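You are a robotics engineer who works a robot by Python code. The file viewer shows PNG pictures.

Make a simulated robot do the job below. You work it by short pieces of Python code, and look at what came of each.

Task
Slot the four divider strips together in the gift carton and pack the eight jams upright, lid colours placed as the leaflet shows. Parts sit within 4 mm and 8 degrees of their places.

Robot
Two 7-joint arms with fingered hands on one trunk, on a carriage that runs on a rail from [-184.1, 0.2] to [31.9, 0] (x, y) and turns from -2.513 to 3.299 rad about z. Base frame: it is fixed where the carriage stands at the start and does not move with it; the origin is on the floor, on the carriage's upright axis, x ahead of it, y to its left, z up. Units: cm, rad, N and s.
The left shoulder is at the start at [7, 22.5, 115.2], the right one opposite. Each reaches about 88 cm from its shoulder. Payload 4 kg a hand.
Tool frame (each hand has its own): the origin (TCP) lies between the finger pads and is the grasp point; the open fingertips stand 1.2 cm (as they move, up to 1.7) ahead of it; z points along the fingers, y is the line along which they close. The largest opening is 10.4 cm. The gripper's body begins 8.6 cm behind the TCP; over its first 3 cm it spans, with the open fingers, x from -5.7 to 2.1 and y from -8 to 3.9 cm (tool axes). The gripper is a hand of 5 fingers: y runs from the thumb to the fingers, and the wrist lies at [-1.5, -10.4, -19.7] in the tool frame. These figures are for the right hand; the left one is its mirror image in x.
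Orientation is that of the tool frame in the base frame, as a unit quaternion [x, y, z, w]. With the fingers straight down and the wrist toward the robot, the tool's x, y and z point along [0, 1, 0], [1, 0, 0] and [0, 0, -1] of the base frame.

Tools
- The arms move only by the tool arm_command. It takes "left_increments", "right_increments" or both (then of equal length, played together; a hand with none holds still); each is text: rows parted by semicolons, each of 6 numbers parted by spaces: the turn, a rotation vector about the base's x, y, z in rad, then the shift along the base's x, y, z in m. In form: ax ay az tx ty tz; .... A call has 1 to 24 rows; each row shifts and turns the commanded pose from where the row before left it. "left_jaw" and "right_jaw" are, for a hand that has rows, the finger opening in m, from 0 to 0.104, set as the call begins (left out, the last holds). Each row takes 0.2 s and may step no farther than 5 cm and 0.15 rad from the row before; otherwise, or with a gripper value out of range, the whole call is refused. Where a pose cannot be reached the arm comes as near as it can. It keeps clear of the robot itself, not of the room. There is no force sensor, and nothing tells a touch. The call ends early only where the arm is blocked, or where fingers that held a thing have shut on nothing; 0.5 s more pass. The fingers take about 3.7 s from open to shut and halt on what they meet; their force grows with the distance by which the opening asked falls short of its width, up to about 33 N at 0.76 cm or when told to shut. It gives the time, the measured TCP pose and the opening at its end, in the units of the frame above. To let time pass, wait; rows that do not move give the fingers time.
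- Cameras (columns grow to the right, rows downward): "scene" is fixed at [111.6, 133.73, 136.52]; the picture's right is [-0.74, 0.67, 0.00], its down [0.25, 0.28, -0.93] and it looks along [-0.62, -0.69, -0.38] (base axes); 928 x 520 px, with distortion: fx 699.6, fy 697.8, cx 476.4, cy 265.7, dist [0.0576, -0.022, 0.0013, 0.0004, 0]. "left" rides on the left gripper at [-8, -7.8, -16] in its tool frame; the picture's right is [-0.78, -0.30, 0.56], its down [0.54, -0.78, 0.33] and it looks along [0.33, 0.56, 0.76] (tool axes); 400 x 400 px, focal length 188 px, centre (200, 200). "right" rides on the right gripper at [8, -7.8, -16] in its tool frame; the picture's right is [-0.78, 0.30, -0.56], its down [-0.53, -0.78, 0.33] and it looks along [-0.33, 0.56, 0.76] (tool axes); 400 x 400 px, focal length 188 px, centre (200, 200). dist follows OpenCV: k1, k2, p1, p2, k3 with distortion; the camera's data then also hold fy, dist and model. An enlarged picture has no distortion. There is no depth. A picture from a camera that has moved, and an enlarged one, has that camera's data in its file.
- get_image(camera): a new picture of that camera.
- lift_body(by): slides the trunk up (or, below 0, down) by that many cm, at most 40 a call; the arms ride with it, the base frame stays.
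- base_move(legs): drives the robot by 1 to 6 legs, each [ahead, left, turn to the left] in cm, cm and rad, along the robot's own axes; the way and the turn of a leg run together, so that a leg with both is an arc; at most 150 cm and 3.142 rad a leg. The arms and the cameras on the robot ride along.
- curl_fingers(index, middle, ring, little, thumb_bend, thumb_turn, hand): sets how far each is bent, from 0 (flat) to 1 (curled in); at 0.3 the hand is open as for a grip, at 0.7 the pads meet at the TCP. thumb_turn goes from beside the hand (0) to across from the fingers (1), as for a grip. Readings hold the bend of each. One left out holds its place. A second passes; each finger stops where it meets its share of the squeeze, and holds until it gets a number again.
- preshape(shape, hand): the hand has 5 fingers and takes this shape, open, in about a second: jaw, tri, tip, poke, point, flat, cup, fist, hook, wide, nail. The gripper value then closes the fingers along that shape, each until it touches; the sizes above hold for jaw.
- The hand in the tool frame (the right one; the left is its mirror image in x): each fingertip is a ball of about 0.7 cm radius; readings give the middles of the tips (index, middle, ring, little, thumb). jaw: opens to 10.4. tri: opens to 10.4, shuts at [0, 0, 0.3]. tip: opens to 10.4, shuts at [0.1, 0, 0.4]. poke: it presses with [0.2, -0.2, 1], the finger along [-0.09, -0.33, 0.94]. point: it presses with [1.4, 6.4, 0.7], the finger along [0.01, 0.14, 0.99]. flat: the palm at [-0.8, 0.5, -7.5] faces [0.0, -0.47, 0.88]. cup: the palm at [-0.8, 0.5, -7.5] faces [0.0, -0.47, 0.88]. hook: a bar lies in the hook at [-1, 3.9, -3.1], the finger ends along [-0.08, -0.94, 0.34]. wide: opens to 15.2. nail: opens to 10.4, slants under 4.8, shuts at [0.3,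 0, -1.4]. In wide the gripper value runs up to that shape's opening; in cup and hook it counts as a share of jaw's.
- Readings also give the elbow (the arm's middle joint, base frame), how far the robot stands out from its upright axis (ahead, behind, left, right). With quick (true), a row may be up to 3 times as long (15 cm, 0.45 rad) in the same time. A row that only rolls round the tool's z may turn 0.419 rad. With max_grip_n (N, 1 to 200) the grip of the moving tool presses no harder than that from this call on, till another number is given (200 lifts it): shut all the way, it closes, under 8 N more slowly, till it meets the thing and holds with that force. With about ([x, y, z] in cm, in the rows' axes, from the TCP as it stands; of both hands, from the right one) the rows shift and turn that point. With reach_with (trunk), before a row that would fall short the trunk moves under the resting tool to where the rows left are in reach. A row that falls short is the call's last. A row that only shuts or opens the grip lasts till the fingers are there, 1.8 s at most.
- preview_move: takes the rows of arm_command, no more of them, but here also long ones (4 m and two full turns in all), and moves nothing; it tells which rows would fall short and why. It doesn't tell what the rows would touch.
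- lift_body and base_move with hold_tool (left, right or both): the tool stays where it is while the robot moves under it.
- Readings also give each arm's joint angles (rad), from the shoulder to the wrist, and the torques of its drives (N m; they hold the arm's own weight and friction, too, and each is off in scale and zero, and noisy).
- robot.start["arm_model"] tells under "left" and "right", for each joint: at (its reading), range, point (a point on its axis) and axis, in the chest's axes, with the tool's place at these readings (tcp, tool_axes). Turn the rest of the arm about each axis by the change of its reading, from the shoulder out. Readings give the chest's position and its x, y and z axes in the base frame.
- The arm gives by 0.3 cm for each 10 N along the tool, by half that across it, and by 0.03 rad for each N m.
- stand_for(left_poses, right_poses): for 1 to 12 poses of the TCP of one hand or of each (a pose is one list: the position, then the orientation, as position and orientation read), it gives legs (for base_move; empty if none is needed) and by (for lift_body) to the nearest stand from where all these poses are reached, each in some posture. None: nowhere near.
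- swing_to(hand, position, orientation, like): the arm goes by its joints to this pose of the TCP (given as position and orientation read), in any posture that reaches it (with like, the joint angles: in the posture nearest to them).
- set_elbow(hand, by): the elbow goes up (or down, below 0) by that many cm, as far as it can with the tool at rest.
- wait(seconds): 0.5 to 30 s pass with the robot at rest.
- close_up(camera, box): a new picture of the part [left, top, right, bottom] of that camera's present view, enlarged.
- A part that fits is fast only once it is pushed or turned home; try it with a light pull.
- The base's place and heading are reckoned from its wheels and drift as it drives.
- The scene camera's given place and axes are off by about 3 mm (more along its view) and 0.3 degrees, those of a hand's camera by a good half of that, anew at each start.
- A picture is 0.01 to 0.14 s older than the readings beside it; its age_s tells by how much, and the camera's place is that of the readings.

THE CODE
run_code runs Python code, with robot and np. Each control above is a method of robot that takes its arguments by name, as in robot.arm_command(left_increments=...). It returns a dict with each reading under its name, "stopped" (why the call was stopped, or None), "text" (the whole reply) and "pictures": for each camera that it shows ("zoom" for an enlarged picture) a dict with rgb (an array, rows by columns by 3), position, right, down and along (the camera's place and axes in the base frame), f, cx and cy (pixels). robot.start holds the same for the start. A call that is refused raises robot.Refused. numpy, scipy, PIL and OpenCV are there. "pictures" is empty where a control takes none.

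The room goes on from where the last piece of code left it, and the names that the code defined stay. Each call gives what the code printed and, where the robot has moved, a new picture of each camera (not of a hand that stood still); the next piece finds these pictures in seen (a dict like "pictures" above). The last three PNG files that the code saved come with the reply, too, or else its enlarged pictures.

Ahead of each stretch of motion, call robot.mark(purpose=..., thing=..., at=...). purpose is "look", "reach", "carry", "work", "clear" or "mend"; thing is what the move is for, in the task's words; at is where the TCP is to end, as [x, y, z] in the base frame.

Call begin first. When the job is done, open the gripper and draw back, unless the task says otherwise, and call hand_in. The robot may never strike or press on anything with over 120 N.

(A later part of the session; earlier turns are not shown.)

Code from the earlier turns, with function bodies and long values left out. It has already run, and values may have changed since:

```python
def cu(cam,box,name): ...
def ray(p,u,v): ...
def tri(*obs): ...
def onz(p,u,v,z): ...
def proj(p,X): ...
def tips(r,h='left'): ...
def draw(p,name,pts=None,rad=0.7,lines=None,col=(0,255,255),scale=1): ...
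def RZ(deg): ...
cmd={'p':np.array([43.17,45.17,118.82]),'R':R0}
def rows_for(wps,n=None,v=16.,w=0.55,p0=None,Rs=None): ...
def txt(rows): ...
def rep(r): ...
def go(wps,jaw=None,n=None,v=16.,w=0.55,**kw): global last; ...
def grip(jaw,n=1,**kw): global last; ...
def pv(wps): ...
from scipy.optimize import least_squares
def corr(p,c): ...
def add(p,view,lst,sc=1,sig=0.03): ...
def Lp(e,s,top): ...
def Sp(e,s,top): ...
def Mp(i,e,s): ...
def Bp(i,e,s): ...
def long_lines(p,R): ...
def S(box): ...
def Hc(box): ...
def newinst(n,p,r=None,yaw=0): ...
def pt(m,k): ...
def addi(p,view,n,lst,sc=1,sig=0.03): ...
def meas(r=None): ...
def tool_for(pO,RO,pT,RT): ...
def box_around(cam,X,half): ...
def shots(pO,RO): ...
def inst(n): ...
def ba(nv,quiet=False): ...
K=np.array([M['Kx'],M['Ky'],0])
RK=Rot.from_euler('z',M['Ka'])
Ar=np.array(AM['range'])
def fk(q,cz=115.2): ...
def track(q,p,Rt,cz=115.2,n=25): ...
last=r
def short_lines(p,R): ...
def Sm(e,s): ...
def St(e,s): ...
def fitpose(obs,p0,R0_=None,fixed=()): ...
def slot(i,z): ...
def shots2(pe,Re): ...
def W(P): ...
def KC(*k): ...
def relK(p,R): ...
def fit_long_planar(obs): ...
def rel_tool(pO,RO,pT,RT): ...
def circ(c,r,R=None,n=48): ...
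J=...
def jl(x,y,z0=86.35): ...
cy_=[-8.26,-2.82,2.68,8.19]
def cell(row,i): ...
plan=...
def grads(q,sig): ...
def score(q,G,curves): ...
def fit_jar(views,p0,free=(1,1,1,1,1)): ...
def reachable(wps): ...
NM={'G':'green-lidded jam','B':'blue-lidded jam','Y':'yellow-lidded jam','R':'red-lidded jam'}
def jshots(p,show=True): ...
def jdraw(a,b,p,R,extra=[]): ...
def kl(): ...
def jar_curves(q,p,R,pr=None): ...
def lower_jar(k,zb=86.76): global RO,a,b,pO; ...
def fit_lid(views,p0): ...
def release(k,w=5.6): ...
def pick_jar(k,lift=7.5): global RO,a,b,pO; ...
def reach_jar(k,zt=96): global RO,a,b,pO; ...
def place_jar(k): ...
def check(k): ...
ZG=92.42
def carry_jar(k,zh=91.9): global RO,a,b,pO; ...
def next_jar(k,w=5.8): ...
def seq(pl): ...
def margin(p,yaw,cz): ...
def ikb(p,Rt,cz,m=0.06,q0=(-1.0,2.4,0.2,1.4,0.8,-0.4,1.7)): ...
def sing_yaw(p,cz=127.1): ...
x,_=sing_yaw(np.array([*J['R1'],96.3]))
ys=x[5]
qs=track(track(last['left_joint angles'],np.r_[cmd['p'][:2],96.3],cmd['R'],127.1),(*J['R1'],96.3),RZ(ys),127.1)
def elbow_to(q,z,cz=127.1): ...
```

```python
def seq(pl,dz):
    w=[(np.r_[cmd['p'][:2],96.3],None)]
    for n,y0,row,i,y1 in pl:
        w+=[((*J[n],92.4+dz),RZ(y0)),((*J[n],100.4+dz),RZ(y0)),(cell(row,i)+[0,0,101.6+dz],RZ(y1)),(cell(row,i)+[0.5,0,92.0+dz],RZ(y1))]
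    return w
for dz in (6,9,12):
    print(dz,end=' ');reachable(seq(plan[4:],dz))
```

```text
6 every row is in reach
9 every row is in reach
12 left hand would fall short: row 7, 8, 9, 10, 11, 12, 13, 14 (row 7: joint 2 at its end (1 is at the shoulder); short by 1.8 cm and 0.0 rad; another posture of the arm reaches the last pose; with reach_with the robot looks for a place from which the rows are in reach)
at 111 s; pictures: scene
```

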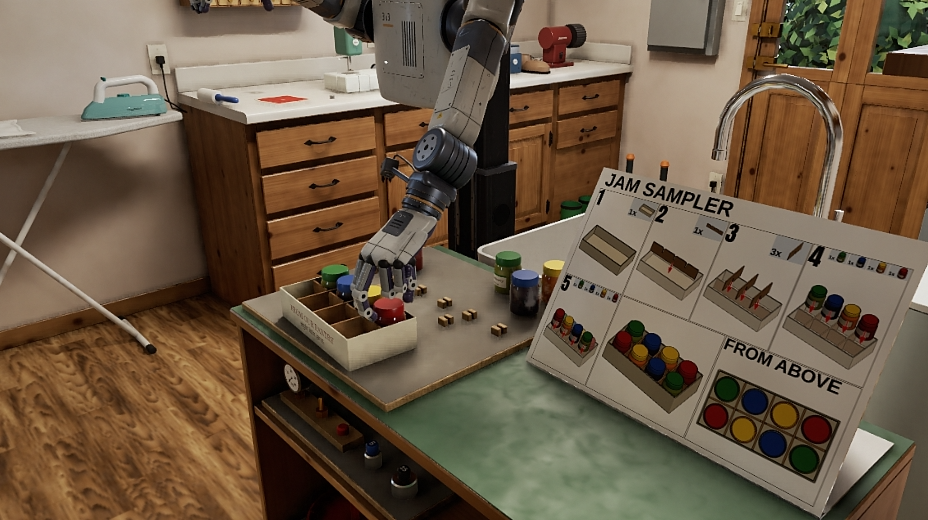

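```python
x,y=J['R1'][0]+0.05,J['R1'][1]+0.2
robot.mark(purpose='reach',thing=NM['R'],at=[x,y,ZG])
r=go([(np.r_[cmd['p'][:2],96.5],None),((x,y,ZG+7),RZ(5))],v=17)
assert r['stopped'] is None and np.linalg.norm((meas()[0]-[*J['R1'],0])[:2])<0.35
r=robot.lift_body(by=-7);last=r;cmd['p']=cmd['p']-[0,0,7];rep(r)
pj=np.array([*J['R1'],86.35]);a,b=jshots(pj);pO,RO=fit_jar([a,b],pj,(1,1,0,0,0));jdraw(a,b,pO,RO);check(3)
assert abs(meas()[0][2]-ZG)<0.25
pick_jar(4,8)
```

```text
t 113.8 stopped None pos [39.39, 35.86, 99.6] err [ 0.08 -0.21  0.18] roterr deg [-0.15 -0.17  0.27] w 5.84
  tips [[-0.87, 3.62, 0.43], [0.92, 3.73, 0.44], [2.49, -0.68, -5.5], [3.63, -0.88, -6.19], [0.03, -3.75, 0.31]] q [-0.295, 2.124, -0.346, 2.421, 0.398, -0.614, 1.833] elbow [13.77, 51.72, 143.34] chest z 127.0 tau [10.35, 16.75, 4.36, -0.03, -0.66, -0.07, -0.11]
t 115.2 stopped None pos [39.32, 35.94, 92.54] err [ 0.01 -0.13  0.12] roterr deg [-0.08 -0.08  0.27] w 5.84
  tips [[-0.87, 3.62, 0.43], [0.92, 3.73, 0.44], [2.49, -0.68, -5.5], [3.63, -0.88, -6.19], [0.03, -3.75, 0.31]] q [-0.302, 2.131, -0.346, 2.421, 0.386, -0.611, 1.847] elbow [13.94, 51.73, 136.18] chest z 120.26 tau [9.33, 15.54, 4.98, -0.24, -0.9, -0.2, -0.11]
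jar bottom [39.32 35.83 86.35] off [ 0.06 -0.04  0.  ] tilt [0. 0. 0.] score 149.0
shift [-0.   -0.11 -0.  ]
t 117.0 stopped None pos [39.28, 35.92, 92.53] err [-0.03 -0.15  0.11] roterr deg [-0.08 -0.08  0.27] w 3.65
  tips [[-0.99, 2.52, 0.44], [0.72, 2.49, 0.48], [2.46, -0.7, -6.03], [3.64, -0.74, -6.74], [0.04, -2.69, 0.34]] q [-0.304, 2.129, -0.346, 2.419, 0.386, -0.611, 1.847] elbow [13.94, 51.73, 136.18] chest z 120.26 tau [10.35, 16.78, 4.92, -0.11, -0.79, -0.09, -0.09]
t 118.5 stopped None pos [39.36, 35.93, 100.63] err [ 0.05 -0.14  0.21] roterr deg [-0.08 -0.08  0.27] w 3.6
  tips [[-0.82, 2.48, 0.42], [0.84, 2.52, 0.4], [2.5, -0.53, -6.53], [3.74, -0.5, -6.98], [0.04, -2.69, 0.34]] q [-0.066, 2.419, -0.408, 2.459, 0.677, -0.387, 1.775] elbow [10.57, 45.81, 144.96] chest z 120.12 tau [8.6, 14.67, 4.39, -3.22, -0.74, -0.05, -0.1]
jar bottom [39.33 35.88 94.45] off [0.01 0.04 0.1 ] tilt [-0.15  0.15  0.  ] score 158.9
in hand [-0.04 -0.05  6.18]
at 119 s; pictures: scene, right, left, c.png, a.png, b.png
```

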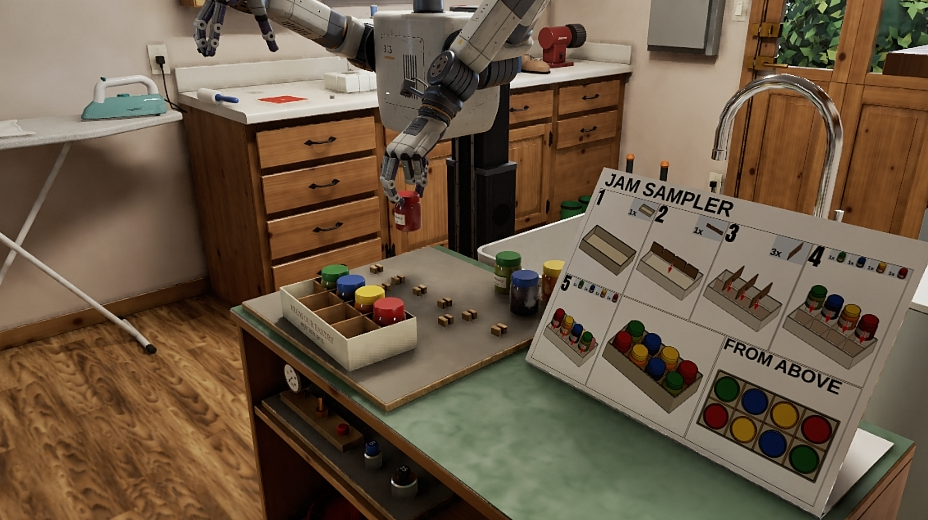

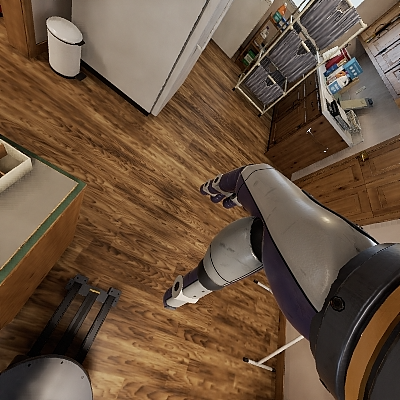

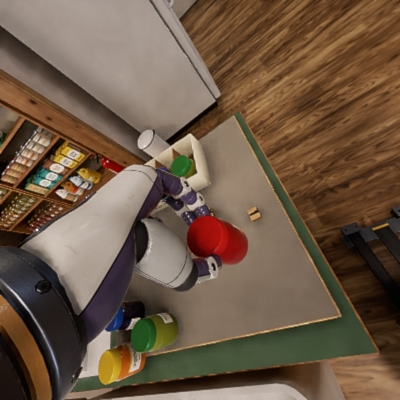

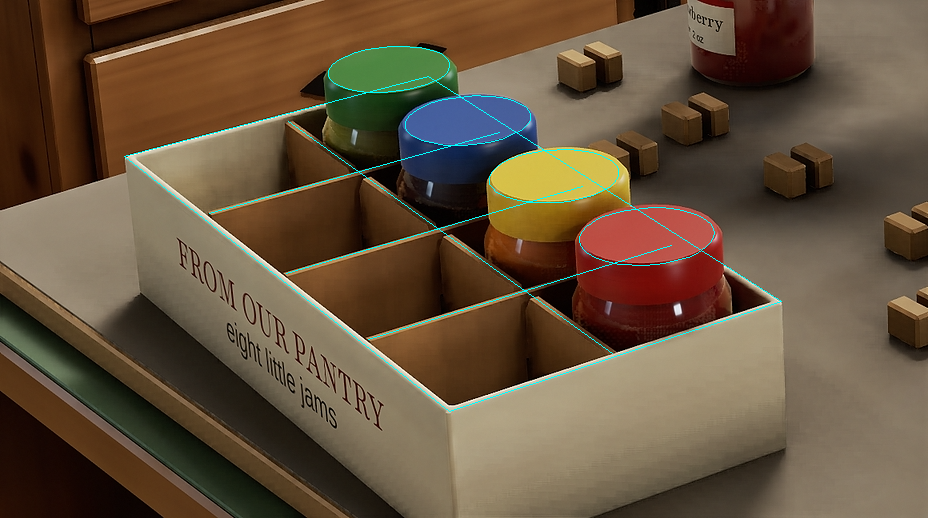

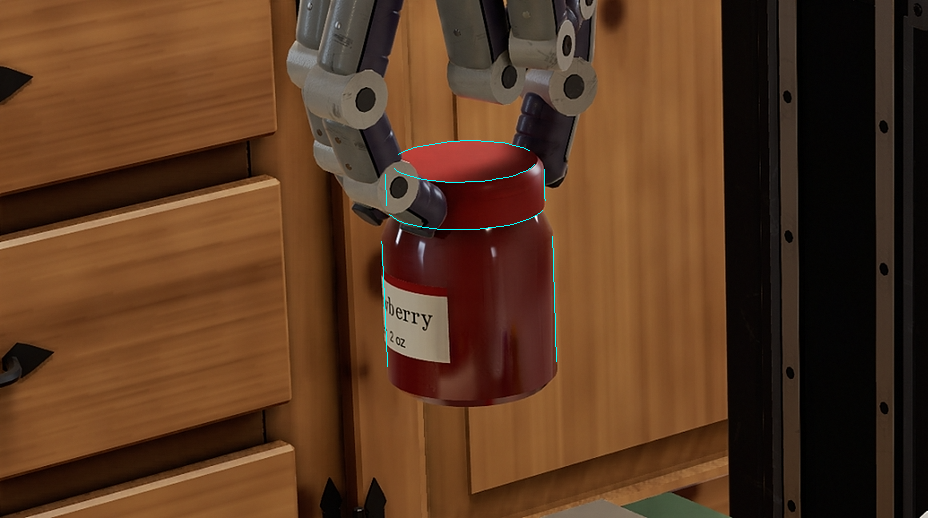

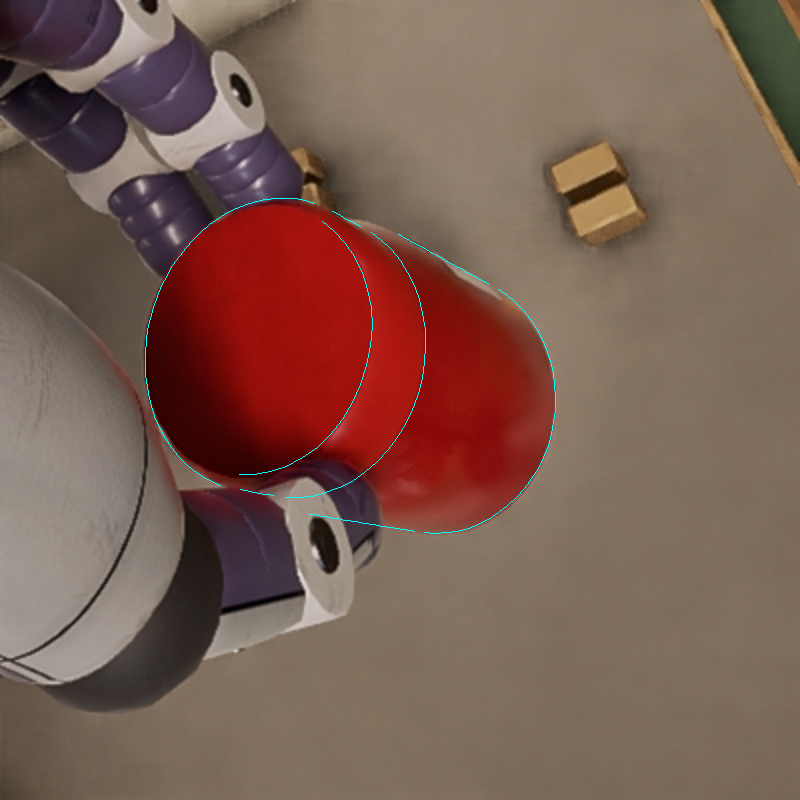

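```python
def cell(row,i): return RK.apply([(-2.75,2.73)[row],cy_[i]+0.03*row,0])+K
BIAS=np.array([-0.07,0.17,-0.12])
r=carry_jar(4)
```

```text
every row is in reach
t 121.2 stopped None pos [63.9, 40.95, 97.96] err [ 0.13 -0.27  0.  ] roterr deg [-0.12  0.13  0.07] w 3.57
  tips [[-0.82, 2.48, 0.42], [0.84, 2.52, 0.4], [2.44, -0.41, -6.58], [3.74, -0.5, -6.98], [0.16, -2.7, 0.32]] q [-0.949, 2.4, 0.49, 1.56, 1.325, -0.88, 1.604] elbow [28.67, 44.62, 133.86] chest z 120.25 tau [23.3, 8.54, 5.91, -4.11, -1.24, 0.05, -0.09]
jar bottom [63.67 40.81 91.83] off [-0.18 -0.19 -0.07] tilt [-0.71  0.55  0.  ] score 171.8
at 121 s; pictures: scene, left, a.png, b.png
```

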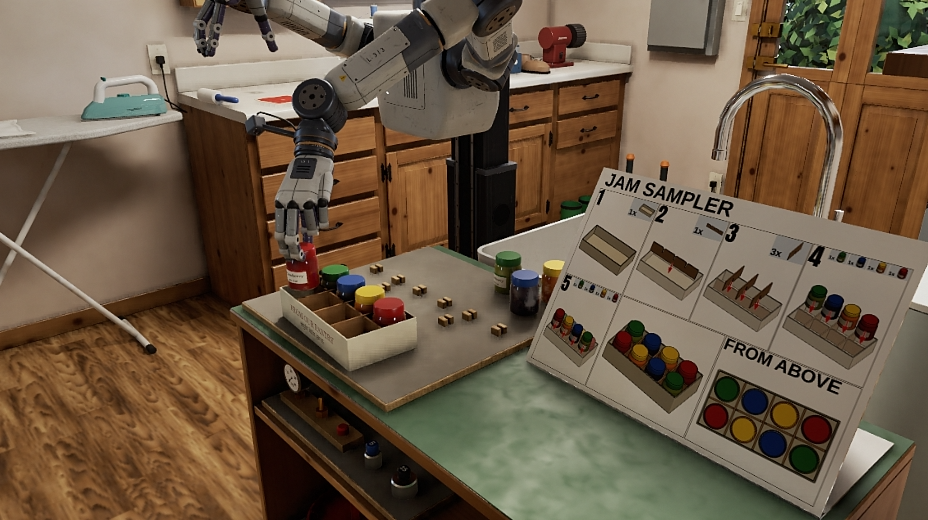

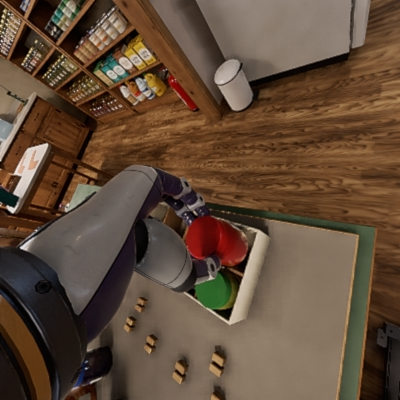

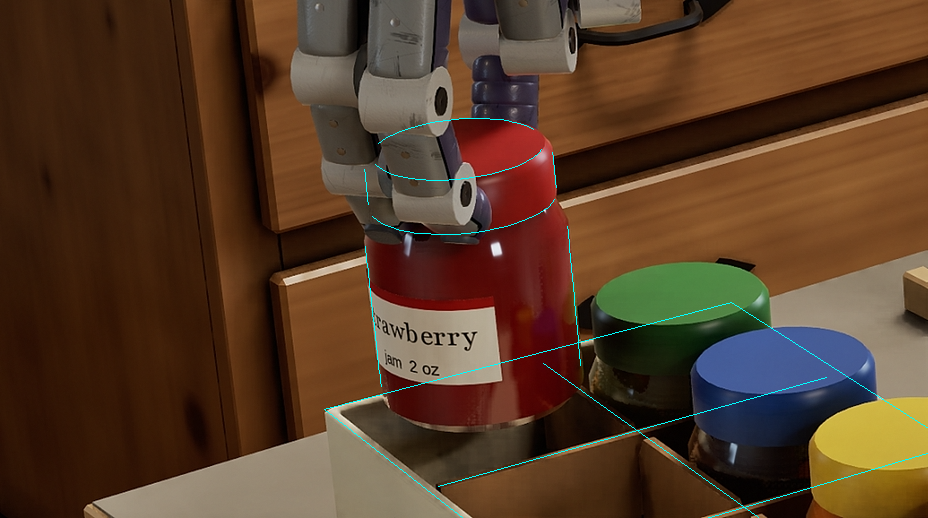

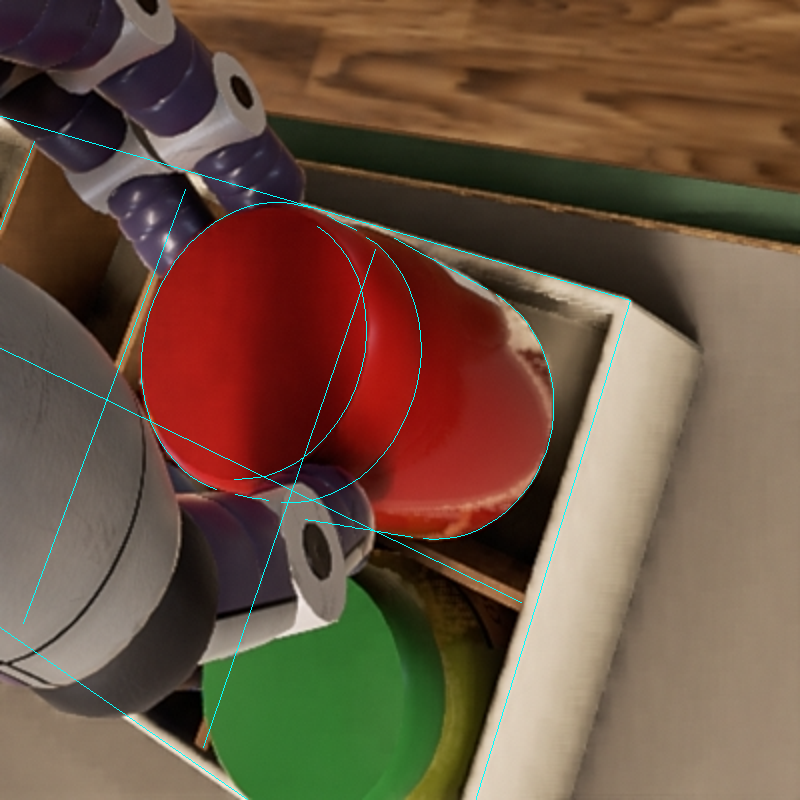

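```python
r=lower_jar(4)
```

```text
t 123.5 stopped None pos [64.05, 41.17, 92.95] err [ 0.15 -0.18  0.06] roterr deg [-0.04  0.12  0.23] w 3.57
  tips [[-0.82, 2.48, 0.42], [0.84, 2.52, 0.4], [2.44, -0.41, -6.58], [3.74, -0.5, -6.98], [0.1, -2.69, 0.24]] q [-1.059, 2.419, 0.478, 1.536, 1.218, -0.815, 1.721] elbow [30.81, 44.39, 131.34] chest z 120.25 tau [22.91, 8.71, 5.97, -4.6, -1.24, 0.01, -0.06]
lid off [0.03 0.25 0.12] score 72.7
at 124 s; pictures: scene, left, a.png, b.png
```

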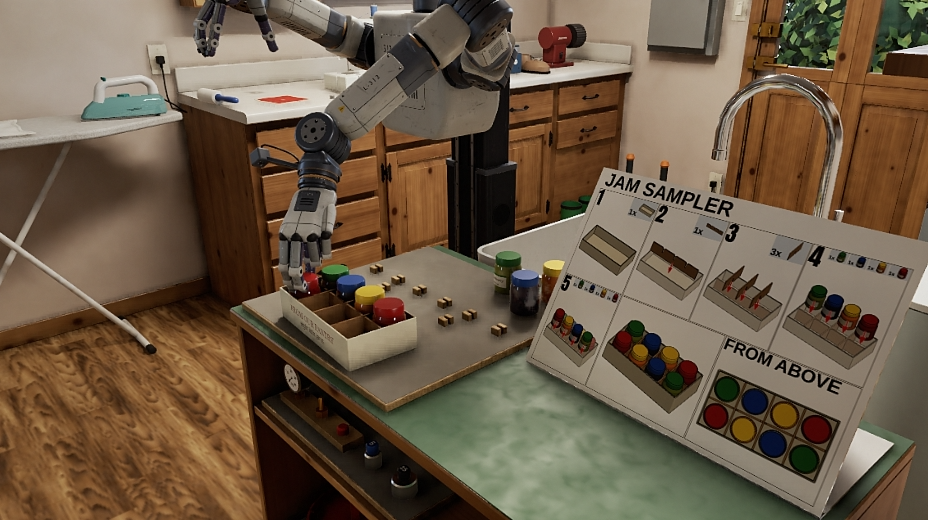

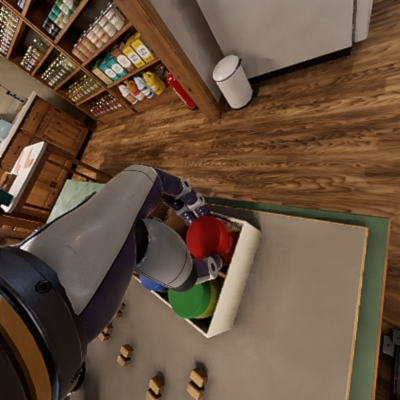

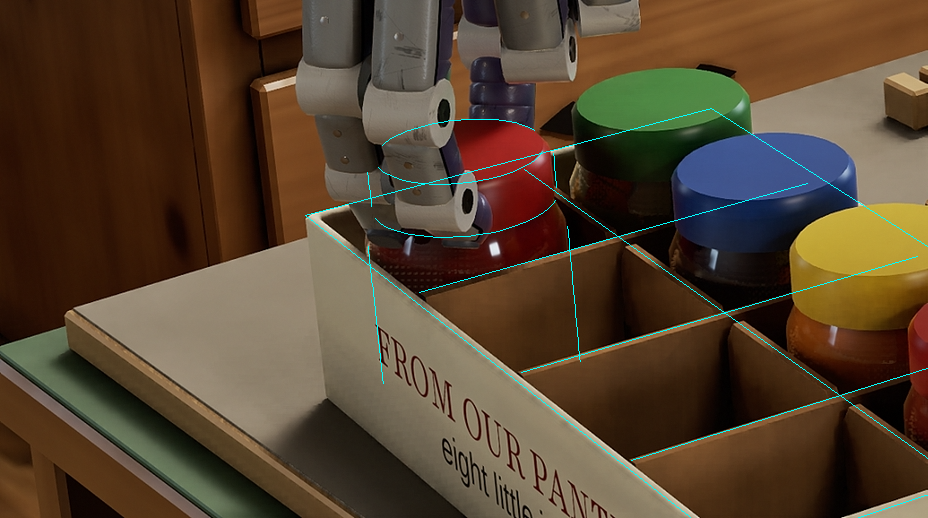

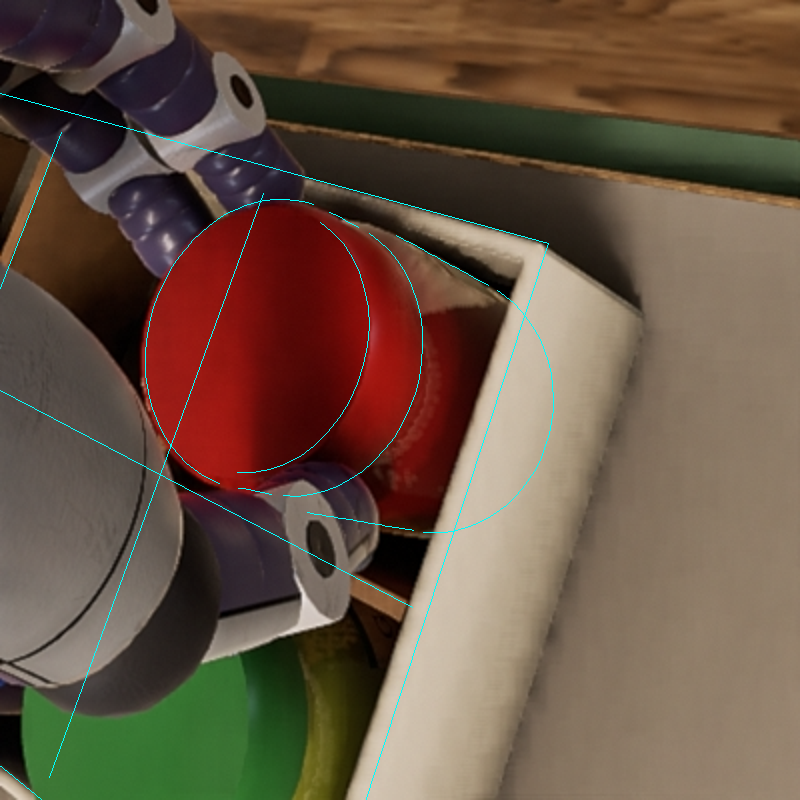

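```python
next_jar(5)
```

```text
t 125.0 stopped None pos [63.95, 41.27, 93.1] err [ 0.05 -0.08  0.21] roterr deg [-0.09  0.02  0.23] w 5.77
  tips [[-0.89, 3.6, 0.35], [0.89, 3.59, 0.32], [2.44, -0.81, -5.64], [3.6, -0.76, -6.24], [0.05, -3.76, 0.29]] q [-1.059, 2.419, 0.48, 1.536, 1.218, -0.817, 1.721] elbow [30.52, 44.46, 131.41] chest z 120.25 tau [22.12, 7.41, 5.45, -3.76, -0.98, -0.05, -0.11]
every row is in reach
t 128.9 stopped None pos [29.76, 63.35, 92.5] err [ 0.08 -0.17  0.08] roterr deg [ 0.1  -0.05  0.15] w 5.77
  tips [[-0.89, 3.6, 0.35], [0.89, 3.59, 0.32], [2.46, -0.68, -5.51], [3.6, -0.76, -6.24], [0.05, -3.76, 0.29]] q [0.478, 2.155, -1.302, 2.005, 0.756, -0.309, 1.475] elbow [-0.54, 51.96, 135.58] chest z 120.13 tau [1.79, 22.09, 5.73, -1.87, -0.37, 0.15, -0.13]
jar bottom [29.67 63.33 86.35] off [0.07 0.01 0.  ] tilt [0. 0. 0.] score 131.0
shift [-0.09 -0.02 -0.  ]
t 130.7 stopped None pos [29.75, 63.39, 92.51] err [ 0.07 -0.13  0.09] roterr deg [-0.05 -0.1   0.3 ] w 3.68
  tips [[-0.95, 2.4, 0.44], [0.93, 2.54, 0.39], [2.45, -0.72, -6.12], [3.57, -0.64, -6.56], [0.01, -2.72, 0.3]] q [0.478, 2.157, -1.302, 2.007, 0.756, -0.309, 1.475] elbow [-0.31, 51.72, 135.52] chest z 120.13 tau [3.23, 21.0, 5.58, -2.14, -0.5, 0.1, -0.11]
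t 132.2 stopped None pos [29.81, 63.38, 100.44] err [ 0.13 -0.14  0.02] roterr deg [0.   0.   0.15] w 3.52
  tips [[-0.89, 2.31, 0.43], [0.93, 2.54, 0.39], [2.52, -0.46, -6.5], [3.68, -0.62, -7.02], [0.01, -2.72, 0.3]] q [0.166, 2.436, -1.129, 2.035, 1.049, -0.066, 1.417] elbow [3.84, 45.85, 144.59] chest z 120.21 tau [3.78, 22.47, 3.75, -5.27, -0.13, 0.22, -0.07]
jar bottom [29.59 63.35 94.39] off [-0.08  0.02  0.04] tilt [-1.09 -0.14  0.  ] score 145.0
in hand [ 0.11 -0.19  6.05]
at 132 s; pictures: scene, left, c.png, a.png, b.png
```

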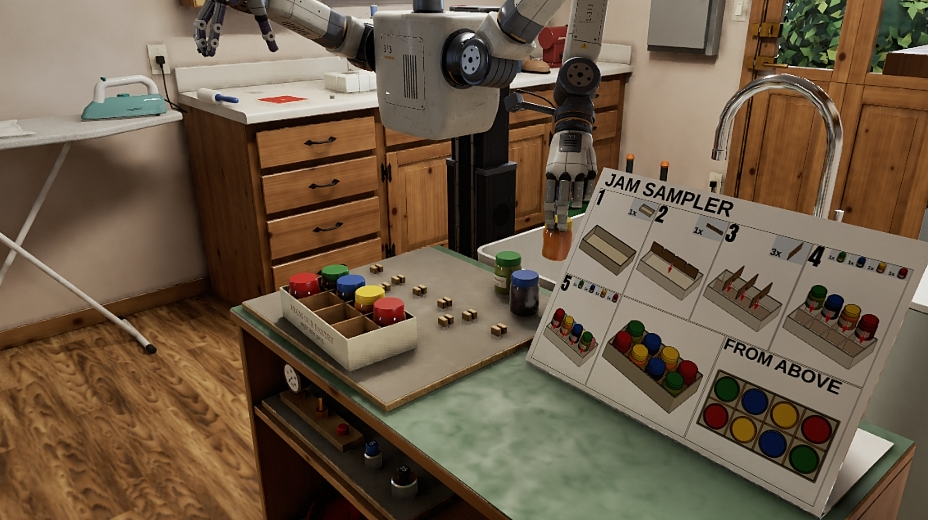

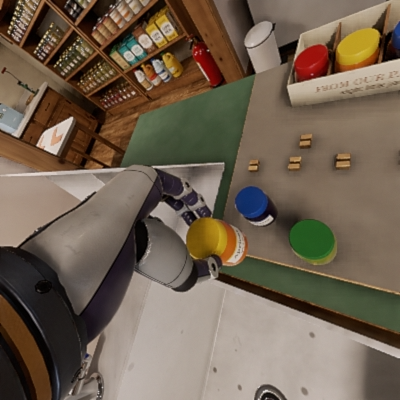

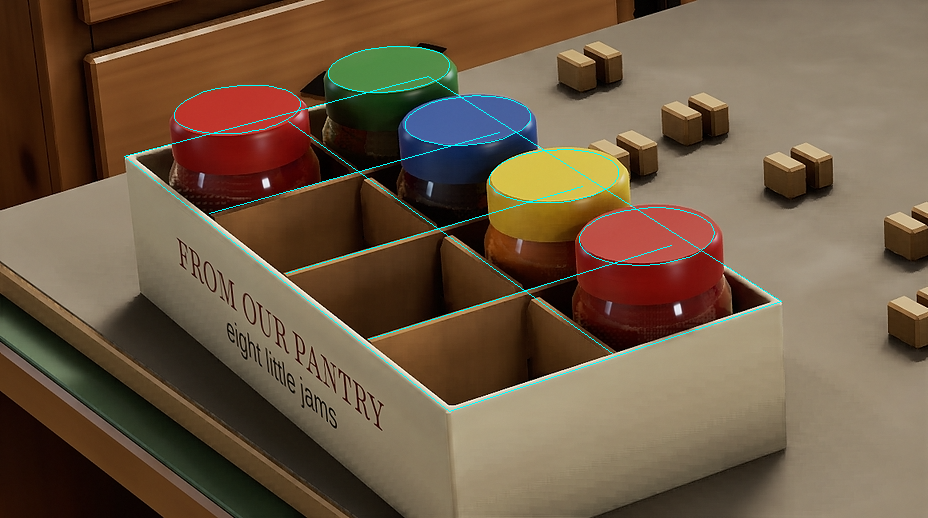

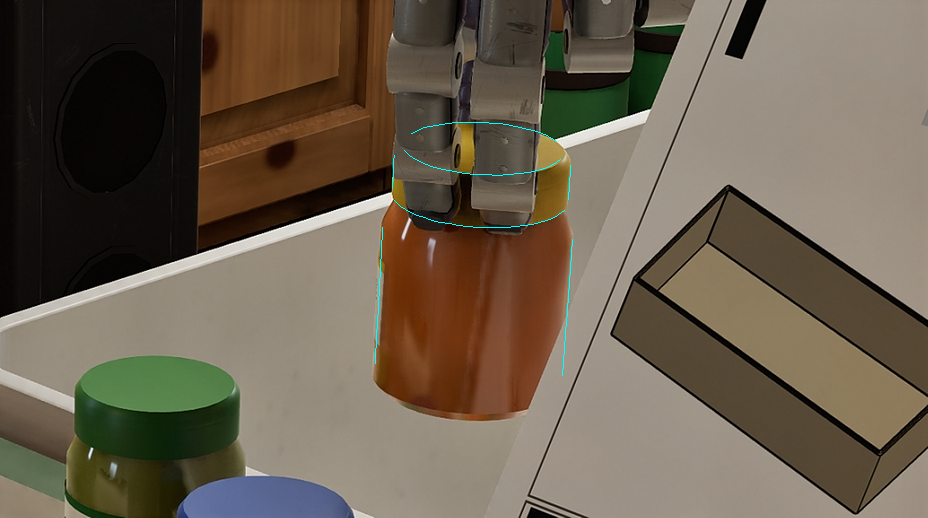

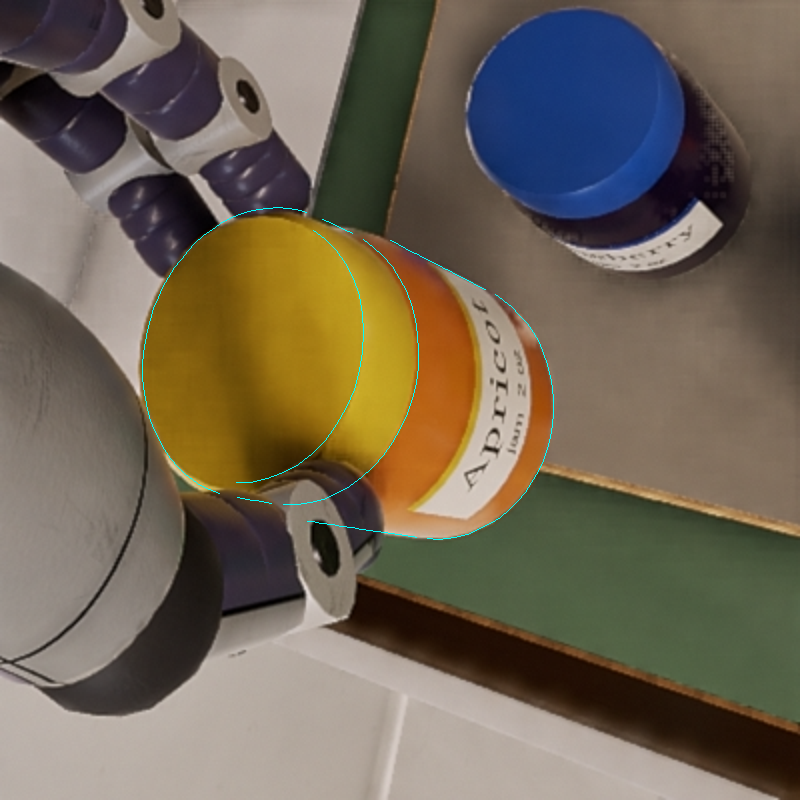

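```python
BIAS=np.array([-0.05,0.2,-0.08])
place_jar(5)
```

```text
every row is in reach
t 135.9 stopped None pos [64.52, 46.5, 97.87] err [ 0.09 -0.08  0.01] roterr deg [0.   0.07 0.23] w 3.52
  tips [[-0.92, 2.45, 0.46], [0.93, 2.54, 0.39], [2.52, -0.46, -6.5], [3.68, -0.62, -7.02], [-0.06, -2.77, 0.26]] q [-0.929, 2.391, 0.382, 1.456, 1.408, -0.77, 1.47] elbow [28.35, 45.12, 134.04] chest z 120.16 tau [23.23, 10.78, 5.52, -5.01, -1.07, 0.05, -0.07]
jar bottom [64.43 46.37 91.74] off [ 0.19 -0.06 -0.16] tilt [-0.33 -0.83  0.  ] score 177.0
t 138.2 stopped None pos [64.47, 46.45, 92.99] err [ 0.18 -0.16  0.11] roterr deg [ 0.17 -0.18  0.08] w 3.51
  tips [[-0.9, 2.34, 0.38], [0.93, 2.54, 0.39], [2.52, -0.46, -6.5], [3.68, -0.62, -7.02], [0.01, -2.68, 0.32]] q [-1.038, 2.41, 0.377, 1.435, 1.325, -0.71, 1.574] elbow [29.94, 44.76, 131.45] chest z 120.1 tau [23.03, 9.71, 5.55, -5.31, -1.01, 0.09, -0.11]
lid off [-0.03  0.08  0.08] score 79.8
at 138 s; pictures: scene, left, c.png, a.png, b.png
```

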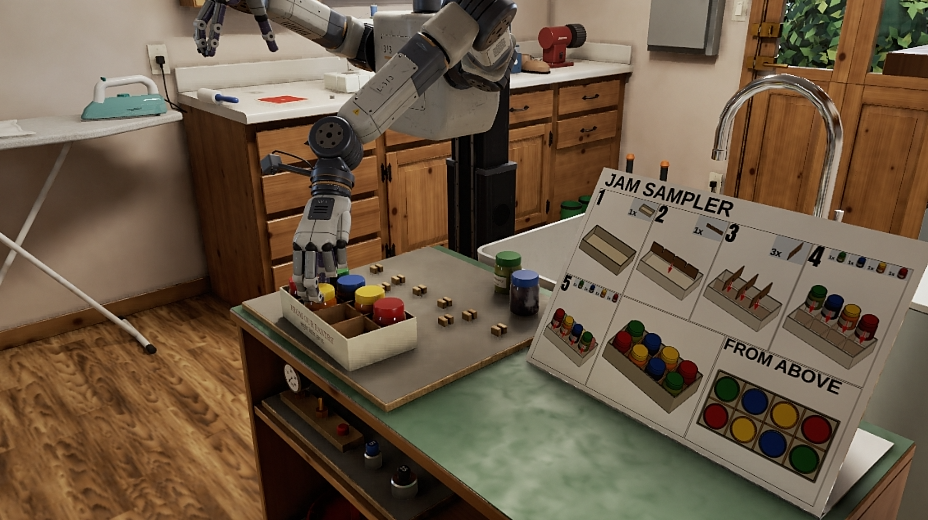

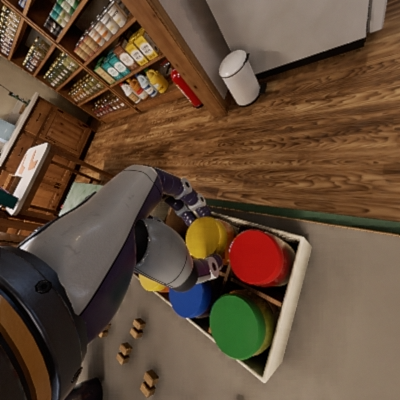

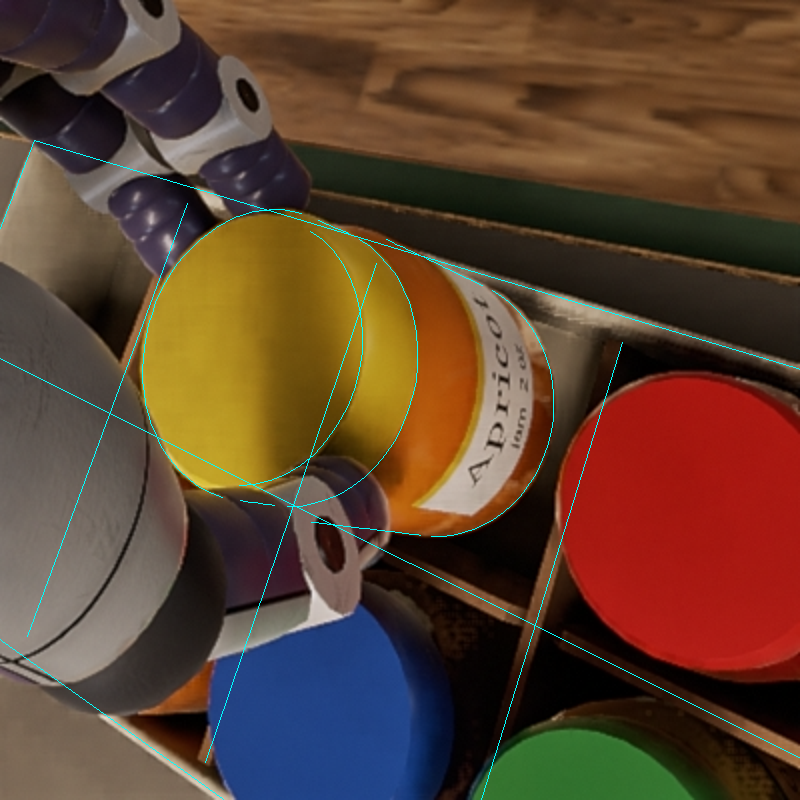

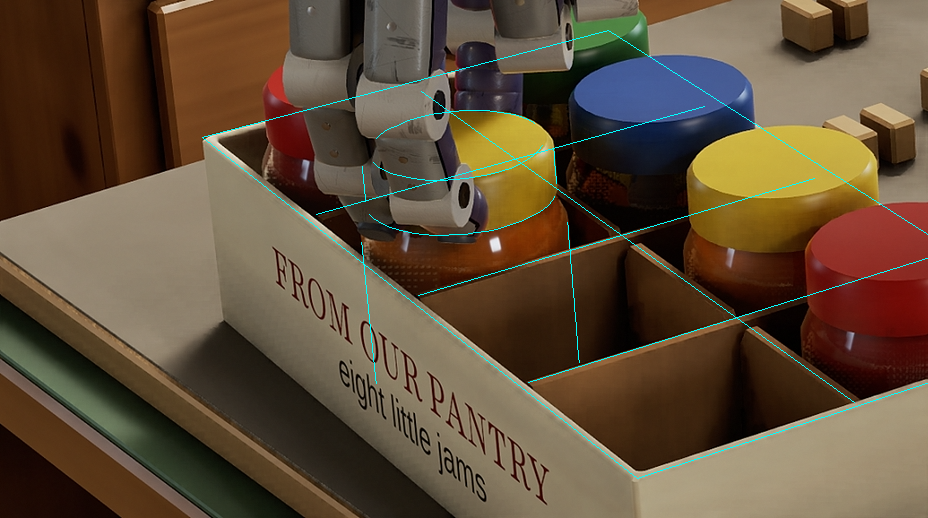

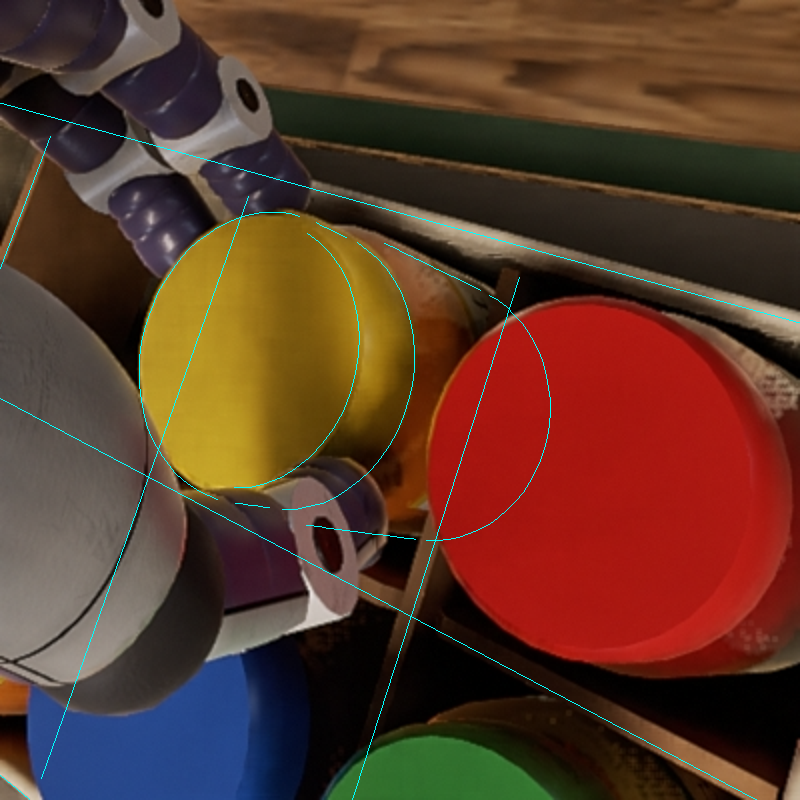

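```python
next_jar(6,5.6)
```

```text
t 139.8 stopped None pos [64.36, 46.33, 93.17] err [ 0.07 -0.28  0.29] roterr deg [ 0.17 -0.18  0.08] w 5.6
  tips [[-0.83, 3.45, 0.44], [0.85, 3.58, 0.43], [2.53, -0.69, -5.52], [3.59, -0.78, -6.2], [0.0, -3.6, 0.27]] q [-1.037, 2.41, 0.375, 1.438, 1.321, -0.71, 1.578] elbow [30.4, 44.69, 131.66] chest z 120.11 tau [22.2, 8.42, 4.91, -4.53, -0.88, 0.01, -0.11]
every row is in reach
t 143.1 stopped None pos [36.43, 62.72, 92.69] err [-0.01 -0.29  0.27] roterr deg [ 0.05  0.1  -0.03] w 5.6
  tips [[-0.83, 3.45, 0.44], [0.85, 3.58, 0.43], [2.5, -0.7, -5.46], [3.59, -0.78, -6.2], [0.0, -3.6, 0.27]] q [0.241, 2.053, -0.981, 1.925, 0.883, -0.442, 1.489] elbow [4.68, 53.19, 134.38] chest z 120.18 tau [6.67, 22.76, 5.72, -2.09, -0.75, 0.02, -0.07]
jar bottom [36.45 62.91 86.35] off [0.09 0.1  0.  ] tilt [0. 0. 0.] score 153.5
shift [ 0.02  0.19 -0.  ]
t 145.1 stopped None pos [36.6, 63.0, 92.43] err [ 0.14 -0.2   0.01] roterr deg [-0.06  0.15 -0.03] w 3.58
  tips [[-0.88, 2.33, 0.36], [0.86, 2.45, 0.37], [2.48, -0.66, -6.18], [3.61, -0.66, -6.88], [0.02, -2.75, 0.31]] q [0.236, 2.053, -0.979, 1.918, 0.892, -0.435, 1.482] elbow [4.68, 53.19, 134.38] chest z 120.18 tau [6.37, 23.63, 6.18, -2.87, -0.81, 0.07, -0.08]
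t 146.6 stopped None pos [36.51, 63.07, 100.53] err [ 0.05 -0.13  0.11] roterr deg [-0.06  0.15 -0.03] w 3.46
  tips [[-0.88, 2.33, 0.36], [0.86, 2.45, 0.37], [2.49, -0.61, -6.6], [3.71, -0.52, -7.11], [0.0, -2.68, 0.35]] q [0.087, 2.33, -0.885, 1.946, 1.309, -0.272, 1.26] elbow [6.1, 48.04, 142.46] chest z 120.08 tau [6.7, 23.07, 4.89, -5.31, -0.59, 0.33, -0.07]
jar bottom [36.24 62.95 94.35] off [-0.21  0.04 -0.  ] tilt [0.6  0.58 0.  ] score 159.7
in hand [ 0.08 -0.27  6.18]
at 147 s; pictures: scene, left, c.png, a.png, b.png
```

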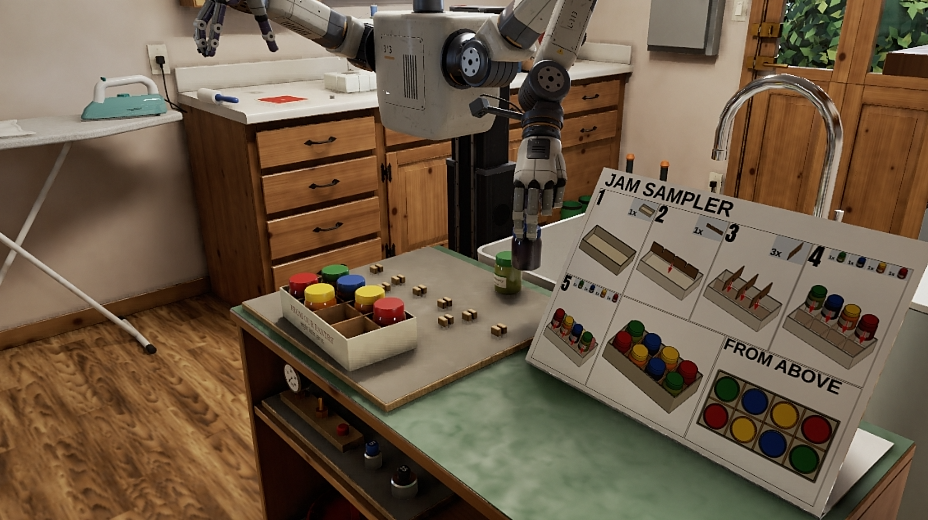

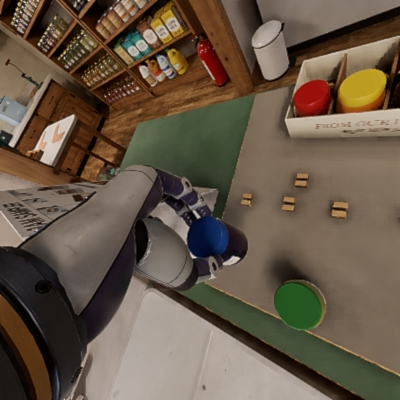

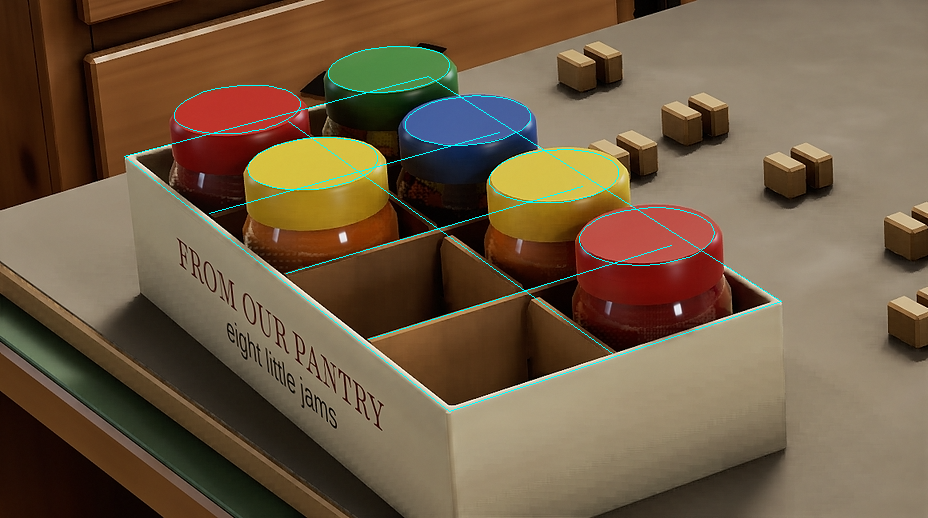

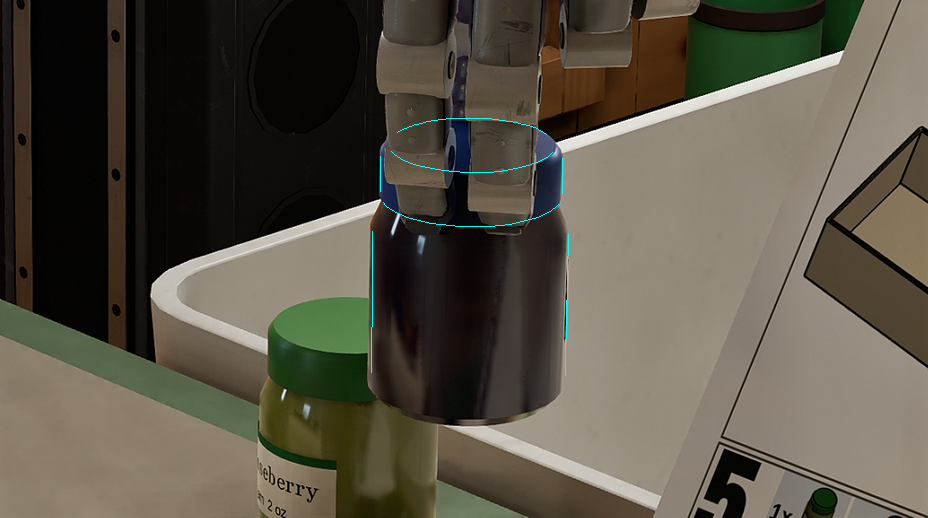

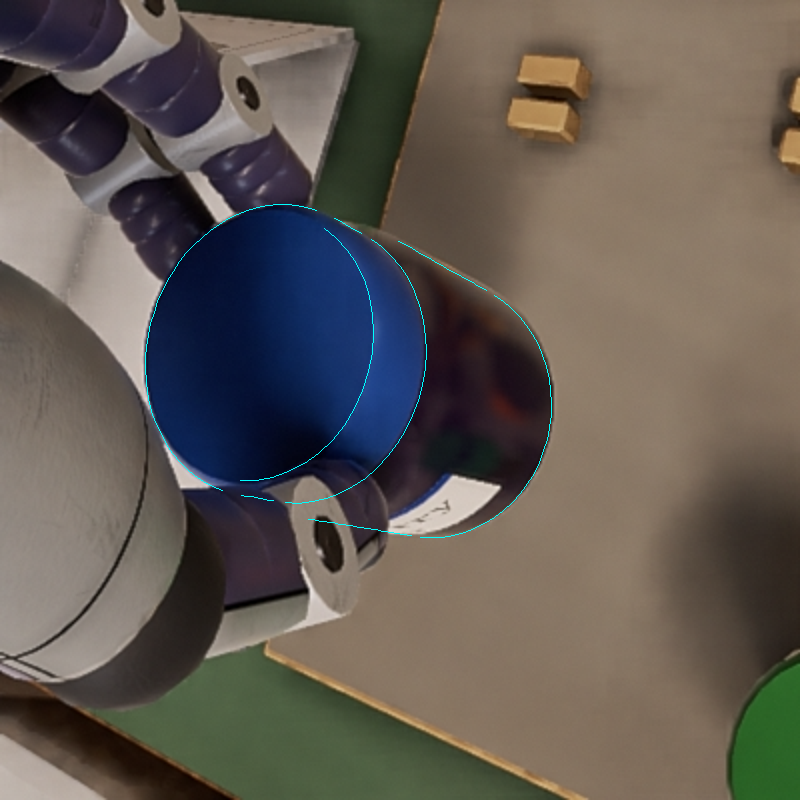

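```python
BIAS=np.array([-0.12,0.17,-0.05])
lower_jar.__defaults__=(86.7,)
place_jar(6)
```

```text
every row is in reach
t 149.9 stopped None pos [64.8, 52.12, 98.09] err [ 0.06 -0.14  0.06] roterr deg [ 0.2  -0.16 -0.03] w 3.46
  tips [[-0.88, 2.33, 0.36], [0.86, 2.45, 0.37], [2.49, -0.61, -6.6], [3.71, -0.52, -7.11], [0.0, -2.68, 0.35]] q [-0.916, 2.374, 0.264, 1.337, 1.571, -0.628, 1.285] elbow [27.94, 45.97, 134.07] chest z 120.11 tau [22.97, 11.52, 4.81, -5.59, -0.95, 0.19, -0.07]
jar bottom [64.77 51.92 91.93] off [0.13 0.01 0.03] tilt [-0.21 -0.7   0.  ] score 173.2
t 152.1 stopped None pos [64.66, 52.02, 92.93] err [ 0.   -0.21  0.12] roterr deg [-0.03  0.01 -0.03] w 3.46
  tips [[-0.88, 2.33, 0.36], [0.86, 2.45, 0.37], [2.49, -0.61, -6.6], [3.71, -0.52, -7.11], [0.0, -2.68, 0.35]] q [-1.037, 2.393, 0.265, 1.307, 1.508, -0.557, 1.381] elbow [29.77, 44.97, 131.53] chest z 120.11 tau [22.86, 10.83, 4.75, -6.09, -0.93, 0.24, -0.08]
lid off [-0.13 -0.08 -0.03] score 82.6
at 152 s; pictures: scene, left, c.png, a.png, b.png
```

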